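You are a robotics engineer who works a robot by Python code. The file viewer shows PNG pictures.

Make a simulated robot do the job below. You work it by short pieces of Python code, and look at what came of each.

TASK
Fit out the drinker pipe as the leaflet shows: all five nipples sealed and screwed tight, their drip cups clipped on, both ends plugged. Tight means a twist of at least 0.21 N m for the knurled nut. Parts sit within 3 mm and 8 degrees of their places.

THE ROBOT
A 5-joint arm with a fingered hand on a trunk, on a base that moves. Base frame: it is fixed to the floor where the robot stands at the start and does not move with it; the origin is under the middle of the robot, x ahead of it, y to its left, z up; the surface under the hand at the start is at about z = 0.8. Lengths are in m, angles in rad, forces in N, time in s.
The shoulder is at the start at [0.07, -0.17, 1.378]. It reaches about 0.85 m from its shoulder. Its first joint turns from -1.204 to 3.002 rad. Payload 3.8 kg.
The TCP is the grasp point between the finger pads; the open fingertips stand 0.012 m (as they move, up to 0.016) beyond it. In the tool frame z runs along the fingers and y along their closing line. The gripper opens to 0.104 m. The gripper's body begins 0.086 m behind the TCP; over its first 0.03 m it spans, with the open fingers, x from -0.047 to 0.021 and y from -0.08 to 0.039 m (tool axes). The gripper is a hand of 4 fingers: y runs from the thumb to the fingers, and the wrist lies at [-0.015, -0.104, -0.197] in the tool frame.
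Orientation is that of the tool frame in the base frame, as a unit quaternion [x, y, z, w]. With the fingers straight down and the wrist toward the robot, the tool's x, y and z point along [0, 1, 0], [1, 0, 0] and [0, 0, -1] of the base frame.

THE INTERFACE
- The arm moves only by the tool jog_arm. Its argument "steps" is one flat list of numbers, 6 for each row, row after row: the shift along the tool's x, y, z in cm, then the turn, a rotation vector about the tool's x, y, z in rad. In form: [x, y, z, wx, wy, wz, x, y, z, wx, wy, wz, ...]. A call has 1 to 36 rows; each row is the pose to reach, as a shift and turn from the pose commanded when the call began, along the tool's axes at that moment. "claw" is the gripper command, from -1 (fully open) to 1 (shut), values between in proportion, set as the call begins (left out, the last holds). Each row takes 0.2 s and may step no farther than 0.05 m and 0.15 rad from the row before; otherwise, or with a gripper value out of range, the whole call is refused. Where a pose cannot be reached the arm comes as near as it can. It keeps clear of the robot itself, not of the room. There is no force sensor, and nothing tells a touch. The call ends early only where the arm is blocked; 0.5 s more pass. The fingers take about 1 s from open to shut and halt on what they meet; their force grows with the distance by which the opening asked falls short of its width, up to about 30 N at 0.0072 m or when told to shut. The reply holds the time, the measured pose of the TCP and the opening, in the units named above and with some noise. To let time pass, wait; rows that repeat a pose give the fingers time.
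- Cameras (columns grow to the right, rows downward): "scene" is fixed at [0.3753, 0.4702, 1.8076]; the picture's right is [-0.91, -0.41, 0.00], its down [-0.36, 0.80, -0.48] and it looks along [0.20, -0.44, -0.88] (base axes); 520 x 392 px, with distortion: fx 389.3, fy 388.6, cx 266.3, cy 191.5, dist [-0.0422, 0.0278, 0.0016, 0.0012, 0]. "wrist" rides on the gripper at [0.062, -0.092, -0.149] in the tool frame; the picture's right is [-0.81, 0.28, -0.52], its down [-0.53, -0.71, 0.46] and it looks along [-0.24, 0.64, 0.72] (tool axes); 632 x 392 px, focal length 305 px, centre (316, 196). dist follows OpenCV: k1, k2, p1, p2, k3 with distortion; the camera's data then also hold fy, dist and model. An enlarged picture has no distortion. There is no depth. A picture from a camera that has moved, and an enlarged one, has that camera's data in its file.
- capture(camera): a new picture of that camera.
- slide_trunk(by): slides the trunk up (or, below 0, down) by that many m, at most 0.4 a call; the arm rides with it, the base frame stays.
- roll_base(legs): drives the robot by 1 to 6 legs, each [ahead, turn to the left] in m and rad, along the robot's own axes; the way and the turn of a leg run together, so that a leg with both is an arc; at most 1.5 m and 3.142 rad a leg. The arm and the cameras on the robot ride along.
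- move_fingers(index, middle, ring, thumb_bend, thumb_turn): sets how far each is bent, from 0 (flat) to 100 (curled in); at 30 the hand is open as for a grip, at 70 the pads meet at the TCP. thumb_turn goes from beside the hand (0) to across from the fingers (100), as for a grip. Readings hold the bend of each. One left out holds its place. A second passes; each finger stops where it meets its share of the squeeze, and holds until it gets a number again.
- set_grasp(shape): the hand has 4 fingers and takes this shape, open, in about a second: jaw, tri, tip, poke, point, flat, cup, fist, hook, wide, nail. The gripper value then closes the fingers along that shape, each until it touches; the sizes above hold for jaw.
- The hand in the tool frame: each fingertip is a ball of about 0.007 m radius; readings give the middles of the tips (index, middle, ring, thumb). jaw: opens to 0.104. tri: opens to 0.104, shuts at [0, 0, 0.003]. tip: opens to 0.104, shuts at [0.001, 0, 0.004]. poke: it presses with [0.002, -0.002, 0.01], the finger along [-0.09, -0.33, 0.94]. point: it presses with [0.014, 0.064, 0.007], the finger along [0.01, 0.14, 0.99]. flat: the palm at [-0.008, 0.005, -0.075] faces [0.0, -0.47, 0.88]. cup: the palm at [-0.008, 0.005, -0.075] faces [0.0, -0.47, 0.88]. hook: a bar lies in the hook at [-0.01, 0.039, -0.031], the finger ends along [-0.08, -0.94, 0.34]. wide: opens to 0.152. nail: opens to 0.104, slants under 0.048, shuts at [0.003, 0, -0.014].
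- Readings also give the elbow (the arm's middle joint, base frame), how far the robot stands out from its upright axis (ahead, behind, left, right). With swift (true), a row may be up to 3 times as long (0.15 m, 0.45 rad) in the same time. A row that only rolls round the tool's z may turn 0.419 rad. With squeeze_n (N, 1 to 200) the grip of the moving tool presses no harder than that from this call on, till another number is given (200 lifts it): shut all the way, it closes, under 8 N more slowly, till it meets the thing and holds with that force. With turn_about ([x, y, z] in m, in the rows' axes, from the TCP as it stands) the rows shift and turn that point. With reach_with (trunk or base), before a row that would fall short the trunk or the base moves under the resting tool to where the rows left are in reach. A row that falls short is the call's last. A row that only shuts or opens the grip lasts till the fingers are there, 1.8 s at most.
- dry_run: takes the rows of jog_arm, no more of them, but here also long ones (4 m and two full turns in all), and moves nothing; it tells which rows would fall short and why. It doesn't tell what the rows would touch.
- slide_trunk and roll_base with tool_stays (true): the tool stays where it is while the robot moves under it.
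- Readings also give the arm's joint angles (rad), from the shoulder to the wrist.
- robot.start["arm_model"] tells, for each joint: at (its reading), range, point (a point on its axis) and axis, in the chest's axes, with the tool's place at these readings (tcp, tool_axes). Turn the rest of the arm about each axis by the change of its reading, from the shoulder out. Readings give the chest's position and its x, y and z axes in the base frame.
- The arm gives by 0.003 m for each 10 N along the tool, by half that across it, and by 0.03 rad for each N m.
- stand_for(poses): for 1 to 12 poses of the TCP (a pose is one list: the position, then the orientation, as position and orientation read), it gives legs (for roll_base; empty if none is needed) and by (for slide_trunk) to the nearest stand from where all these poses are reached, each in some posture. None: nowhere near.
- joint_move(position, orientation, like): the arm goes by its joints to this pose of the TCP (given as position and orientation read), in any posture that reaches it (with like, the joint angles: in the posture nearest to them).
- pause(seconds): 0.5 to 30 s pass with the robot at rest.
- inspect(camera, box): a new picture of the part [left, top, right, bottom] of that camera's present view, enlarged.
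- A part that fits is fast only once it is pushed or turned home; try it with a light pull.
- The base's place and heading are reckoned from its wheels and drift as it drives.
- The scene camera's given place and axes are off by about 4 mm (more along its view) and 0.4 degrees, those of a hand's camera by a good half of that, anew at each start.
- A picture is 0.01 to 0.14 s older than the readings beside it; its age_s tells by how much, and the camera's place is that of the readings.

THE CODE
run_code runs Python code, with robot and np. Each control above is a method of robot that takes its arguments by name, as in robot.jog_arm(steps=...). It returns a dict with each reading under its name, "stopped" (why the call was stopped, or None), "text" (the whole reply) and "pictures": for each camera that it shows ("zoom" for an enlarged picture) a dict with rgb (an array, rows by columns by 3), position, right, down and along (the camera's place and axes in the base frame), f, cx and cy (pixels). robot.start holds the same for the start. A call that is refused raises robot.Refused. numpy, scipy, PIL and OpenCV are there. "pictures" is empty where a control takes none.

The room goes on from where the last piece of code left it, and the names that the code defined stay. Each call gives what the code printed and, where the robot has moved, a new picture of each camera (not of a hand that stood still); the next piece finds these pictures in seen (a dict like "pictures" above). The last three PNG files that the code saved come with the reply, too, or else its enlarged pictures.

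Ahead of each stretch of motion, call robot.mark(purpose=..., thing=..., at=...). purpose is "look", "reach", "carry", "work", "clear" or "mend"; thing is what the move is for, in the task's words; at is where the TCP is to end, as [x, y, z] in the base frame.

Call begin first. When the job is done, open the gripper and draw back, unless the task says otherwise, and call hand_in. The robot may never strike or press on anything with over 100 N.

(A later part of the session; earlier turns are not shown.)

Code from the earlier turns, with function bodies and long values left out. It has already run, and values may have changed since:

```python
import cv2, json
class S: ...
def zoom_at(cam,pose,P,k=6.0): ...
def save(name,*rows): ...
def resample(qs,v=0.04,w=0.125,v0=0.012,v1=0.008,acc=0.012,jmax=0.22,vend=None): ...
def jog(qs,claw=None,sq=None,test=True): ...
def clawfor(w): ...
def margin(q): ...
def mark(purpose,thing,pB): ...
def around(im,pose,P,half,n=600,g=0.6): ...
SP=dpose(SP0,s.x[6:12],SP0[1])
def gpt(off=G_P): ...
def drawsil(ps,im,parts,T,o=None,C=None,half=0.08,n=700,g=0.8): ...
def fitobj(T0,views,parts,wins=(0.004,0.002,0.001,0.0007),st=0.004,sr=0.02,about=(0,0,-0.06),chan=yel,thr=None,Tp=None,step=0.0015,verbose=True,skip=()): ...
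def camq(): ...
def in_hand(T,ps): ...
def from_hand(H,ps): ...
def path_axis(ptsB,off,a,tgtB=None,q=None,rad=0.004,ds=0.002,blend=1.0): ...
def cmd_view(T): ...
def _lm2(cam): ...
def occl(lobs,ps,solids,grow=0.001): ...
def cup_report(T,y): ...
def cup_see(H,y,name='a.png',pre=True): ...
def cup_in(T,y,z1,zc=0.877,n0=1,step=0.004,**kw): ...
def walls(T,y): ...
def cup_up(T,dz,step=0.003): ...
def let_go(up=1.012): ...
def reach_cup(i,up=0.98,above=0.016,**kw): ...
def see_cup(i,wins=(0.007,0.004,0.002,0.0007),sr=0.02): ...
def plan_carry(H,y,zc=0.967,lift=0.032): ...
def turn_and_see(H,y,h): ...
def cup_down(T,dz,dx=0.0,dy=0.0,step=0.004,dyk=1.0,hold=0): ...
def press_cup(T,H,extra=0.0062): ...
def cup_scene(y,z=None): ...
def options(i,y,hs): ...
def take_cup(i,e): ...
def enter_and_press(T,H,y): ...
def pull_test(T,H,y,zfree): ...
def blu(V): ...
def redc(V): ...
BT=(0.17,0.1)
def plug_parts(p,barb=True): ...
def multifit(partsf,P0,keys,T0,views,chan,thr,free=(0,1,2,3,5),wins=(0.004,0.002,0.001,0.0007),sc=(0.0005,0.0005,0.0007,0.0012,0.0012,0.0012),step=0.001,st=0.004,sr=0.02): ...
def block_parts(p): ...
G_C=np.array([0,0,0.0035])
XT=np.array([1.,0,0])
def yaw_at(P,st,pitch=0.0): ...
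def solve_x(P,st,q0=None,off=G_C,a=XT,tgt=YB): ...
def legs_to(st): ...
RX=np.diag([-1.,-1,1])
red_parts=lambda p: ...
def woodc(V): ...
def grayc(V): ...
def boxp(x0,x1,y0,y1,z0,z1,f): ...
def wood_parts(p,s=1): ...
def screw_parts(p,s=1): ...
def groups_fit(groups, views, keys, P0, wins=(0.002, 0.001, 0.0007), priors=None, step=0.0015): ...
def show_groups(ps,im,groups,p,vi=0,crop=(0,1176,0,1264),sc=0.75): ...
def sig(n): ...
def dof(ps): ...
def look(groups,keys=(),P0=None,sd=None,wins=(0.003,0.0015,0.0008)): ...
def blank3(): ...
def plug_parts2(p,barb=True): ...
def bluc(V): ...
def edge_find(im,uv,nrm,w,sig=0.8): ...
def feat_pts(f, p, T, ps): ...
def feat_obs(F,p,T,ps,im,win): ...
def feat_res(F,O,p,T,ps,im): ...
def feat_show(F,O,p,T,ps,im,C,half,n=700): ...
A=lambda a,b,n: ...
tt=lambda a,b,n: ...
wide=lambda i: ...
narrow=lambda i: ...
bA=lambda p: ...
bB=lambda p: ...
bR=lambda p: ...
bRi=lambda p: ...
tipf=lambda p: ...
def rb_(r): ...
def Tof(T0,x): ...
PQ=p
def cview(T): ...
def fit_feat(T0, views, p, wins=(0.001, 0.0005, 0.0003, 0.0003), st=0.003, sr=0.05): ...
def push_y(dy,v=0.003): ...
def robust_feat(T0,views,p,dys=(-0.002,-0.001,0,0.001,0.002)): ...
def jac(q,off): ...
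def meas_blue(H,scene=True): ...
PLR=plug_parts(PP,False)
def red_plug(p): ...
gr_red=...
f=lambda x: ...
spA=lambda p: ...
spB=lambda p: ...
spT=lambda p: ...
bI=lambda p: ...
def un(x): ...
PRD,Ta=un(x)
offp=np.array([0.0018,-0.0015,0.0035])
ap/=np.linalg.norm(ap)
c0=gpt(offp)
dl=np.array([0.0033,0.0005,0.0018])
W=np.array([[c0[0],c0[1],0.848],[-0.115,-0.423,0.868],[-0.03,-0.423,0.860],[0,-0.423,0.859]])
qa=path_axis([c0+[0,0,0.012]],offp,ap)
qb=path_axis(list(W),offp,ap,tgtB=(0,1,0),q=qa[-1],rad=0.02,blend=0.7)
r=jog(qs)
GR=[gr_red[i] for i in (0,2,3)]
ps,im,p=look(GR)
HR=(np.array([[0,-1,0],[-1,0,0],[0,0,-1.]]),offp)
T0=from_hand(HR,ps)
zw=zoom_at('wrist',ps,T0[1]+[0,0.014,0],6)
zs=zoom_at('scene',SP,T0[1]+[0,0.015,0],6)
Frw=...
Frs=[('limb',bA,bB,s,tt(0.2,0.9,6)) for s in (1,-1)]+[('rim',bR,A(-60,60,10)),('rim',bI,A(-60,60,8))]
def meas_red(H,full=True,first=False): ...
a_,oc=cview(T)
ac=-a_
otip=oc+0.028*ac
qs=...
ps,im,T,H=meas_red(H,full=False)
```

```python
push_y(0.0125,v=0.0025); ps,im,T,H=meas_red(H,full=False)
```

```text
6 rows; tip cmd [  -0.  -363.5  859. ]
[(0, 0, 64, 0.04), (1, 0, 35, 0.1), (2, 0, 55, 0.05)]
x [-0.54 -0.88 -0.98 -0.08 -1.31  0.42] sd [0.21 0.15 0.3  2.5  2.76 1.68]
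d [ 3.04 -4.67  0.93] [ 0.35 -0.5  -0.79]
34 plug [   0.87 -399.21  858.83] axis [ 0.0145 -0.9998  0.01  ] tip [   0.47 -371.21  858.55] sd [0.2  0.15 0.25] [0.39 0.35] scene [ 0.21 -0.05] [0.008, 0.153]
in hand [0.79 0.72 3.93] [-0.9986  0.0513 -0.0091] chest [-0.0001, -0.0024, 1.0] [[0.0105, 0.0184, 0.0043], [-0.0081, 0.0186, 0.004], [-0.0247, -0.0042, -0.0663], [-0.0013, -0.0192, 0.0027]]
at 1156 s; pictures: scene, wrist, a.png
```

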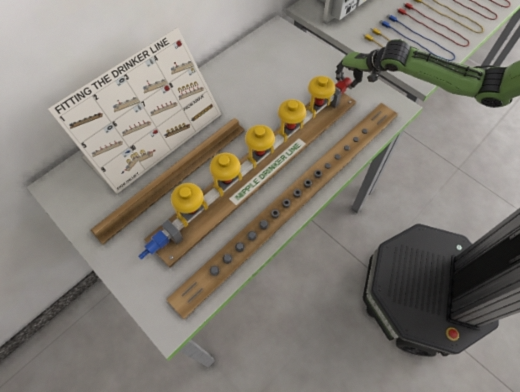

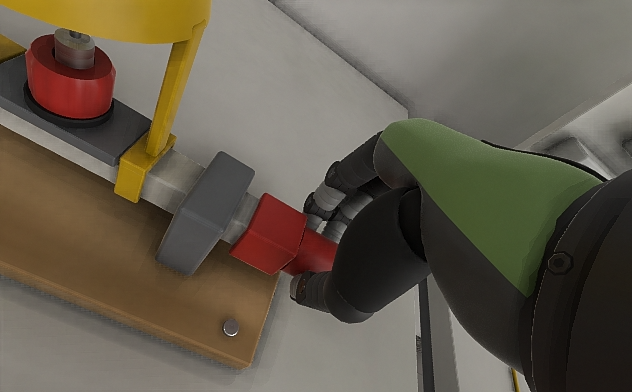

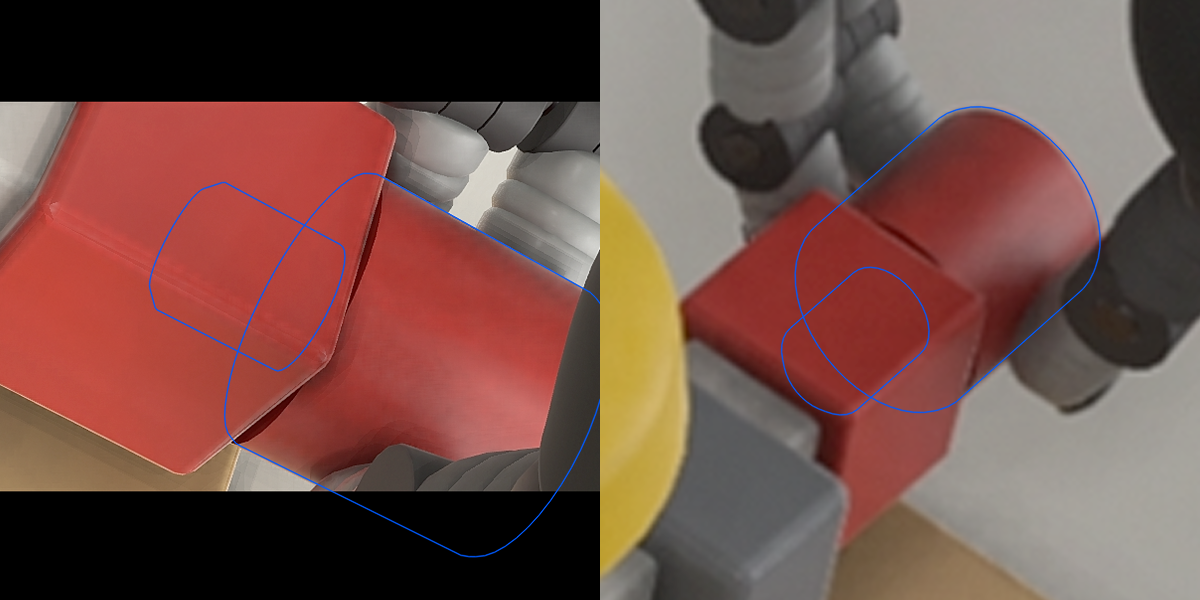

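```python
push_y(0.0016,v=0.002); ps,im,T,H=meas_red(H,full=False)
```

```text
1 rows; tip cmd [  -0.  -361.9  859. ]
[(0, 0, 64, 0.05), (1, 0, 35, 0.1), (2, 0, 55, 0.08)]
x [-0.05 -1.45 -0.57  0.72 -1.42 -3.3 ] sd [0.21 0.15 0.31 2.54 2.77 1.69]
d [ 2.99 -5.97  0.85] [ 0.12 -0.51 -0.73]
33 plug [   0.79 -399.04  858.82] axis [ 0.0083 -0.9999  0.0118] tip [   0.55 -371.04  858.49] sd [0.21 0.2  0.25] [0.51 0.42] scene [-0.06 -0.07] [0.013, 0.197]
in hand [0.67 0.7  3.86] [-0.999   0.044  -0.0078] chest [-0.0003, -0.003, 1.0] [[0.0105, 0.0184, 0.0043], [-0.0081, 0.0186, 0.004], [-0.0247, -0.0042, -0.0663], [-0.0013, -0.0192, 0.0027]]
at 1156 s; pictures: scene, wrist, a.png
```

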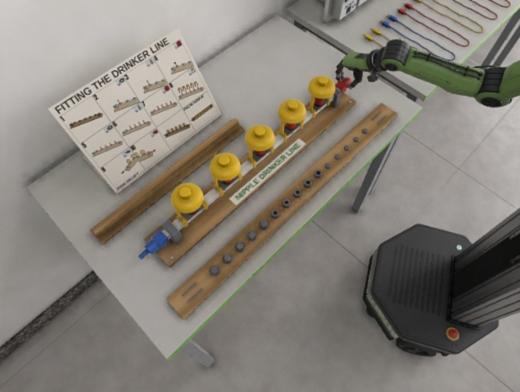

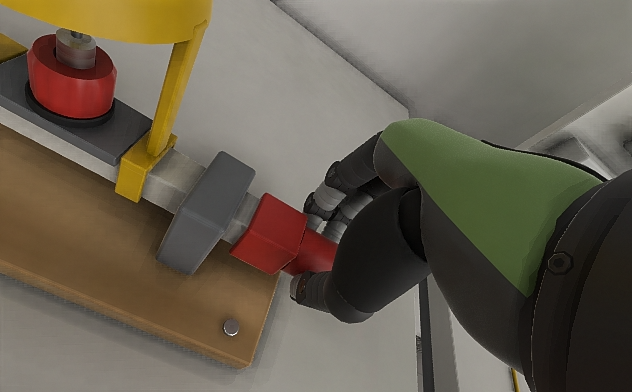

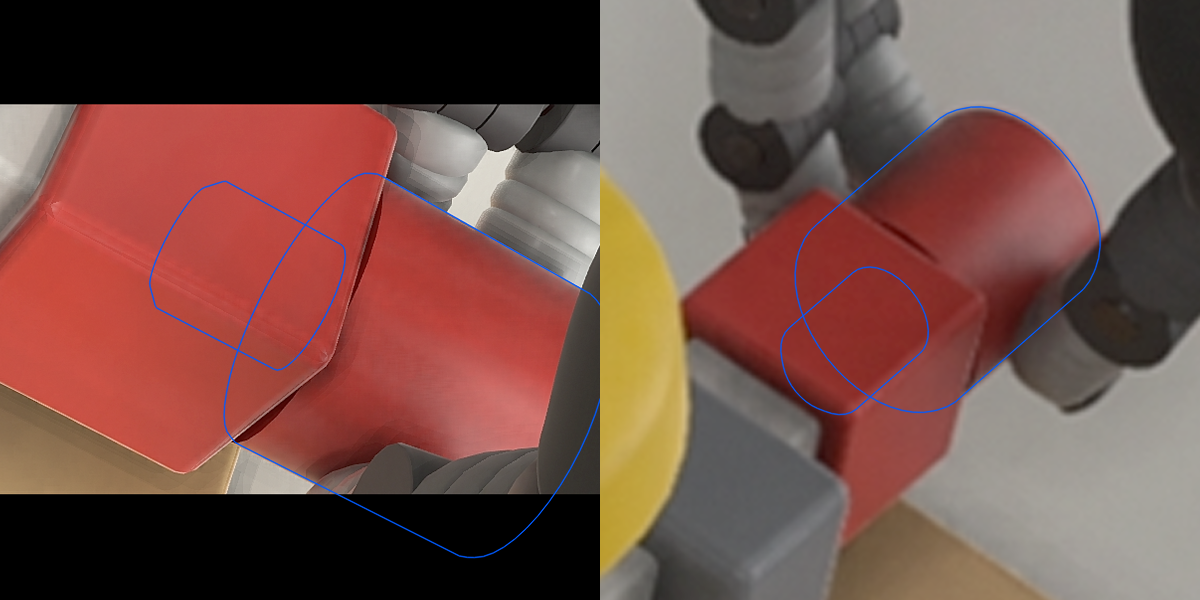

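```python
qs=resample(path_axis([(0,-0.3738,0.8587)],otip,ac,tgtB=(0,1,0),ds=0.001),v=0.004,w=0.2,v0=0.004,v1=0.002); print(len(qs))
jog(qs); ps,im,T,H=meas_red(H,full=False)
```

```text
3
[(0, 0, 64, 0.04), (1, 0, 35, 0.12), (2, 0, 55, 0.09)]
x [-0.08  2.75 -0.45  0.04 -1.    1.65] sd [0.22 0.14 0.29 2.5  2.78 1.71]
d [2.56 3.53 1.3 ] [ 0.74 -0.45 -0.44]
28 plug [   0.48 -398.96  858.68] axis [ 0.0005 -1.     -0.003 ] tip [   0.47 -370.96  858.76] sd [0.24 0.23 0.28] [0.65 0.59] scene [ 0.19 -0.01] [0.019, 0.16]
in hand [3.1  0.68 4.12] [-0.9995  0.031  -0.0046] chest [0.0006, -0.0001, 1.0] [[0.011, 0.018, 0.0043], [-0.0082, 0.0176, 0.0034], [-0.0247, -0.0042, -0.0663], [0.0021, -0.02, 0.0035]]
at 1157 s; pictures: scene, wrist, a.png
```

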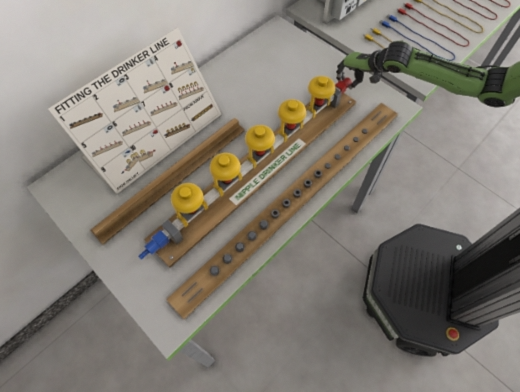

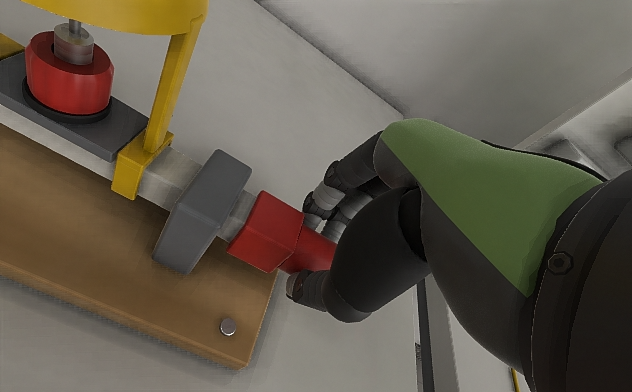

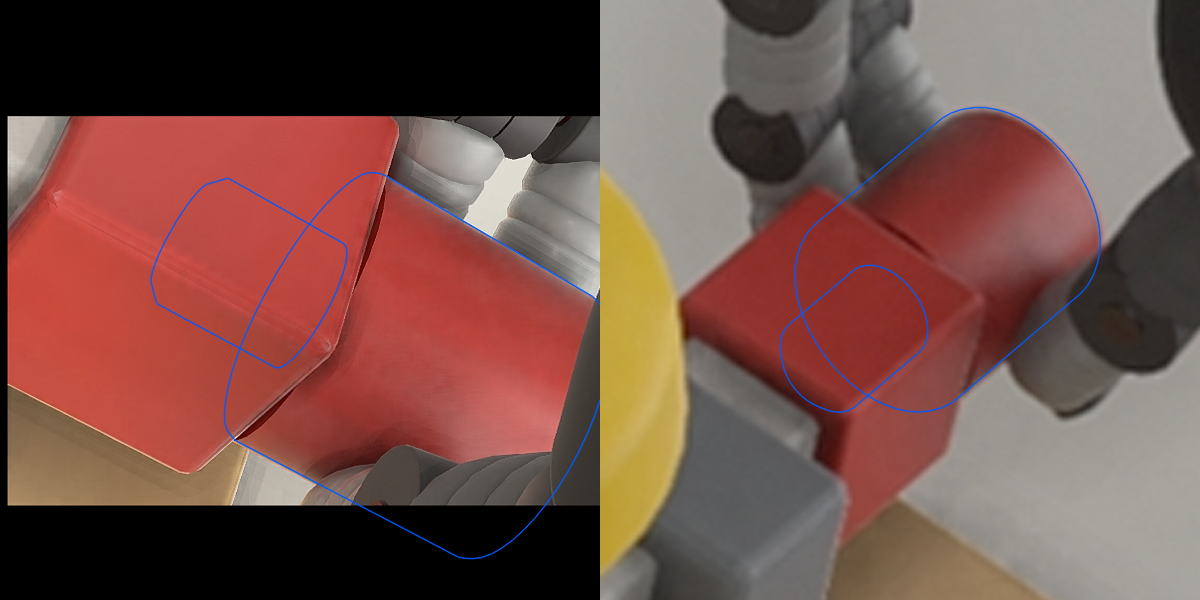

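```python
Pn=np.array([-0.19,-0.41,0.96])
mark('clear','red plug',Pn+[0,0,0.0035])
c=gpt(otip); q1=path_axis([c+[0,0.002,0]],otip,ac,ds=0.001)
jog(np.array([q1[-1]]*3),claw=clawfor(0.048)); print(S.r['grip_width'],S.r['fingertips'])
g=gpt(G_C)
qs=resample(path_axis([g+[-0.004,-0.003,0.06],Pn],G_C,XT,tgtB=(0,1,0),rad=0.03),v=0.04,v0=0.01,v1=0.01); print(len(qs),min(margin(q) for q in qs))
jog(qs,claw=-1.0); print(S.r['grip_width'])
ims=[]
for y in (0.40,0.26,0.13,0,-0.13,-0.26,-0.39):
    z=zoom_at('scene',SP,[0,y,0.90 if abs(y)<0.3 else 0.859],5); ims.append(around(z,SP,[0,y,0.905 if abs(y)<0.3 else 0.859],0.075,420)['rgb'])
zw=zoom_at('wrist',camq(),[0,-0.38,0.859],4); ims.append(around(zw,camq(),[0,-0.38,0.859],0.06,420)['rgb'])
save('a.png',ims[:4],ims[4:])
```

```text
0.0449 [[0.0095, 0.0311, 0.0042], [-0.0075, 0.0307, 0.0041], [-0.0253, -0.0065, -0.0616], [0.0006, -0.0312, 0.0034]]
8 0.07944048382722624
0.1032
at 1160 s; pictures: scene, wrist, a.png
```

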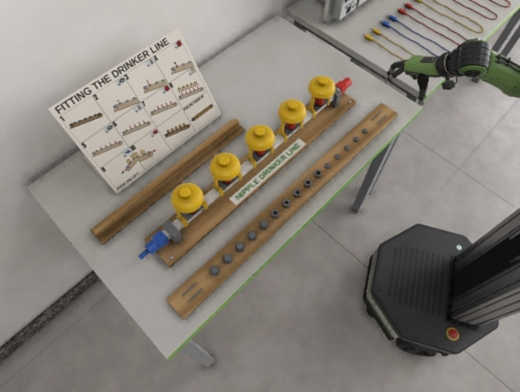

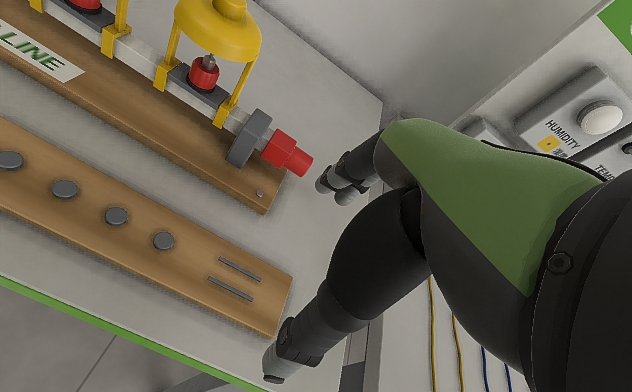

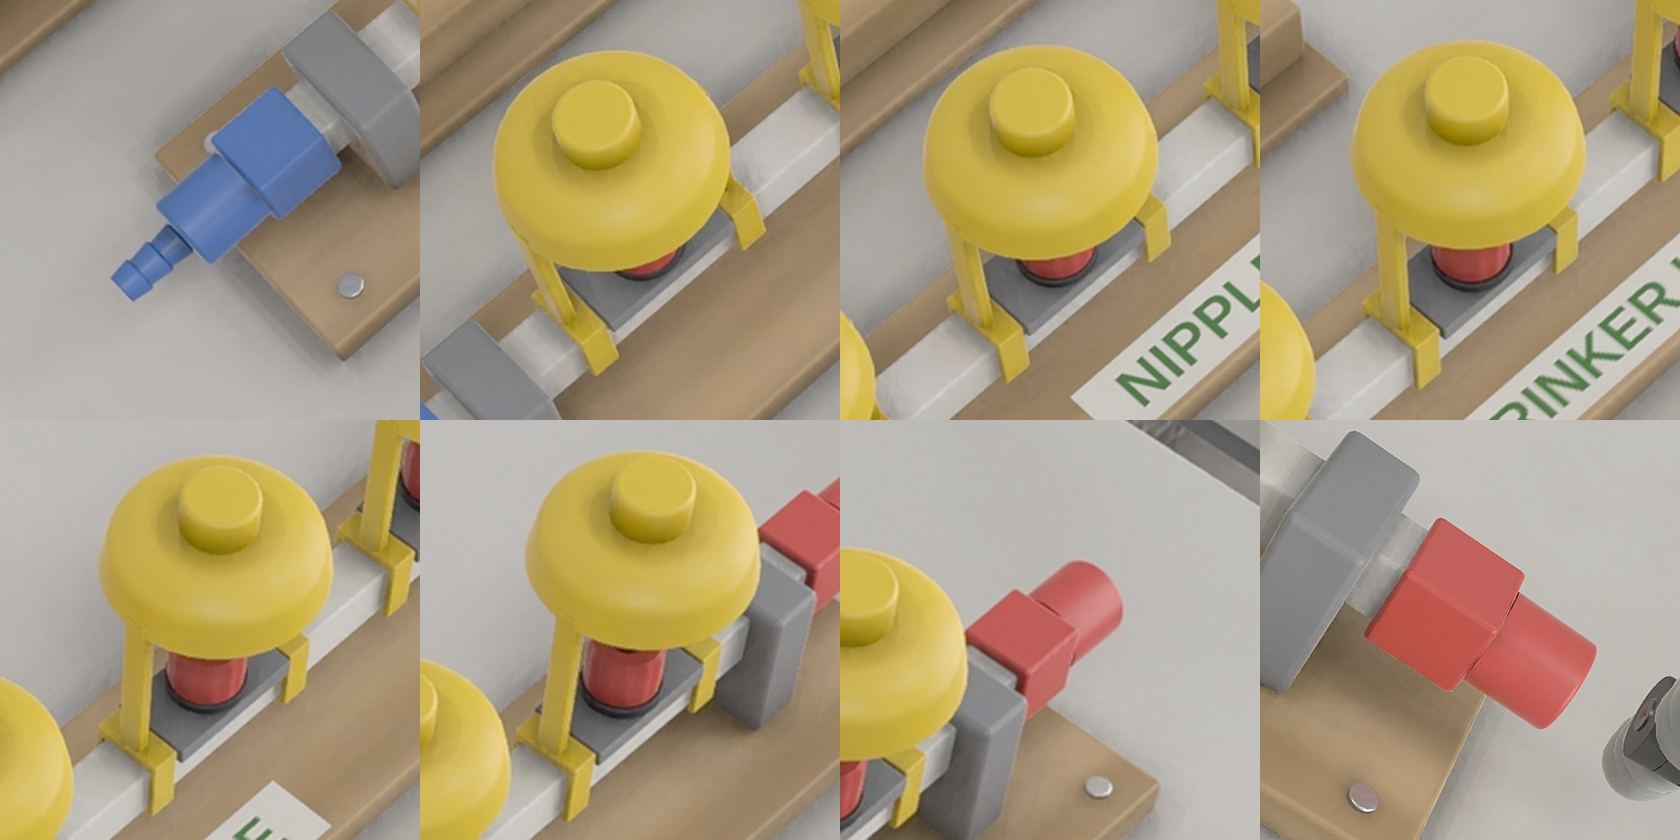

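```python
for y in (0.26,0.13,0,-0.13,-0.26):
    try: print(y,cup_scene(y))
    except Exception as e: print(y,e)
zs=zoom_at('scene',SP,[0,0.41,0.859],6)
Fb=[('limb',wide(i),narrow(i),s,tt(0.2,0.8,4)) for i in (0,1,2) for s in (1,-1)]+[('rim',tipf,A(-50,50,5))]+[('limb',bA,bB,s,tt(0.1,0.7,6)) for s in (1,-1)]
Tb_=fit_feat((np.eye(3),np.array([0,0.399,0.859])),[(Fb,SP,zs,0.0002)],PQ,st=0.001)
psf,imf,_=look(gr_red[:3]); zw=zoom_at('wrist',psf,[0,-0.395,0.859],6)
Fe=[('limb',bA,bB,s,tt(0.1,0.7,10)) for s in (1,-1)]+[('rim',bR,A(-70,70,14))]
Tr_=fit_feat((RX,np.array([0,-0.399,0.859])),[(Fe,psf,zw,0.0001),(Frs[:3],SP,zoom_at('scene',SP,[0,-0.399,0.859],6),0.0002)],PRD,st=0.001)
z=robot.inspect(camera='scene',box=[60,50,420,330])['pictures']['zoom']['rgb']; save('a.png',cv2.resize(z,None,fx=2,fy=2,interpolation=cv2.INTER_CUBIC))
```

```text
0.26 ([0.12, 0.57], -0.28, 175)
0.13 ([0.25, 0.65], -0.23, 186)
0 ([-0.08, 0.18], 0.16, 208)
-0.13 ([-0.07, 0.19], 0.12, 199)
-0.26 ([-0.16, -0.15], -0.19, 176)
plug [ -0.09 398.73 858.87] axis [-0.0135  0.9997 -0.0221] tip [  0.29 370.74 859.49] sd [0.64 0.53 0.93] [2.44 1.23] scene [-0.09  0.02] [0.116]
[(0, 0, 56, 0.13), (1, 0, 118, 0.06), (2, 0, 22, 0.34)]
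x [-0.67  0.33 -1.2  -0.59  1.95 -0.15] sd [0.26 0.57 0.48 2.47 2.05 1.39]
d [ 2.91 -0.06 -1.41] [ 0.52 -0.51 -0.33]
plug [   0.51 -398.86  858.54] axis [ 0.0169 -0.9995 -0.0262] tip [   0.04 -370.88  859.28] sd [0.54 0.2  0.43] [0.68 0.72] scene [-0.31  0.14] [0.054, 0.197]
at 1160 s; pictures: a.png
```

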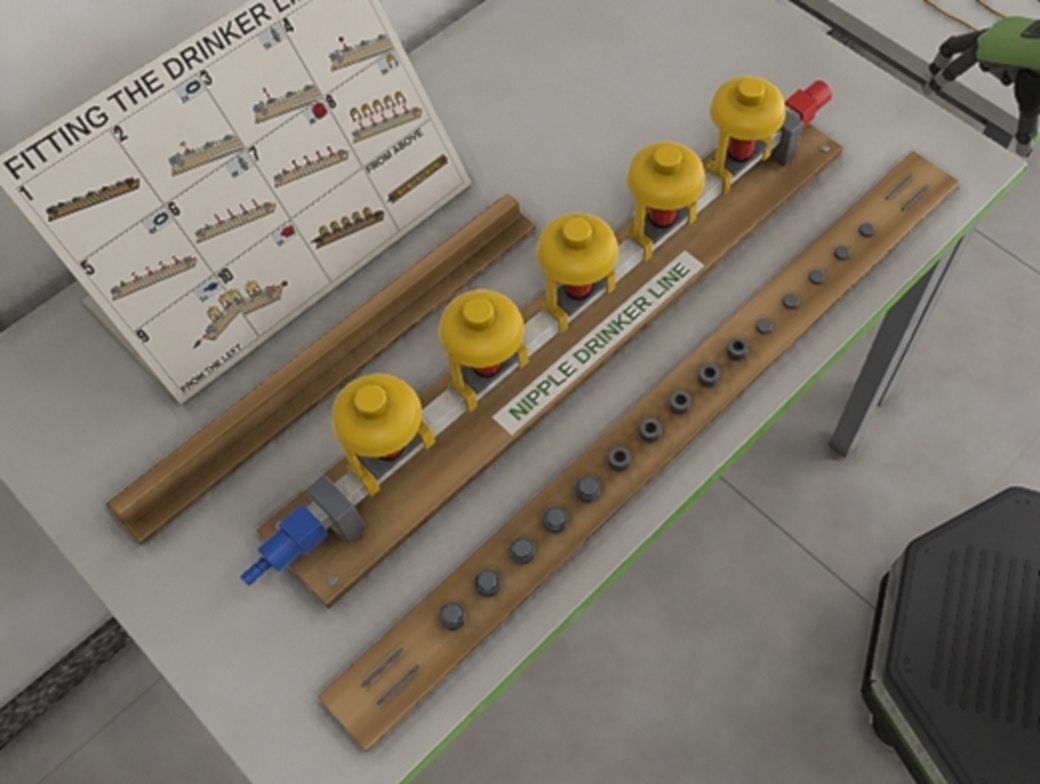

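Request:
hand_in()

```text
Handed in.
```

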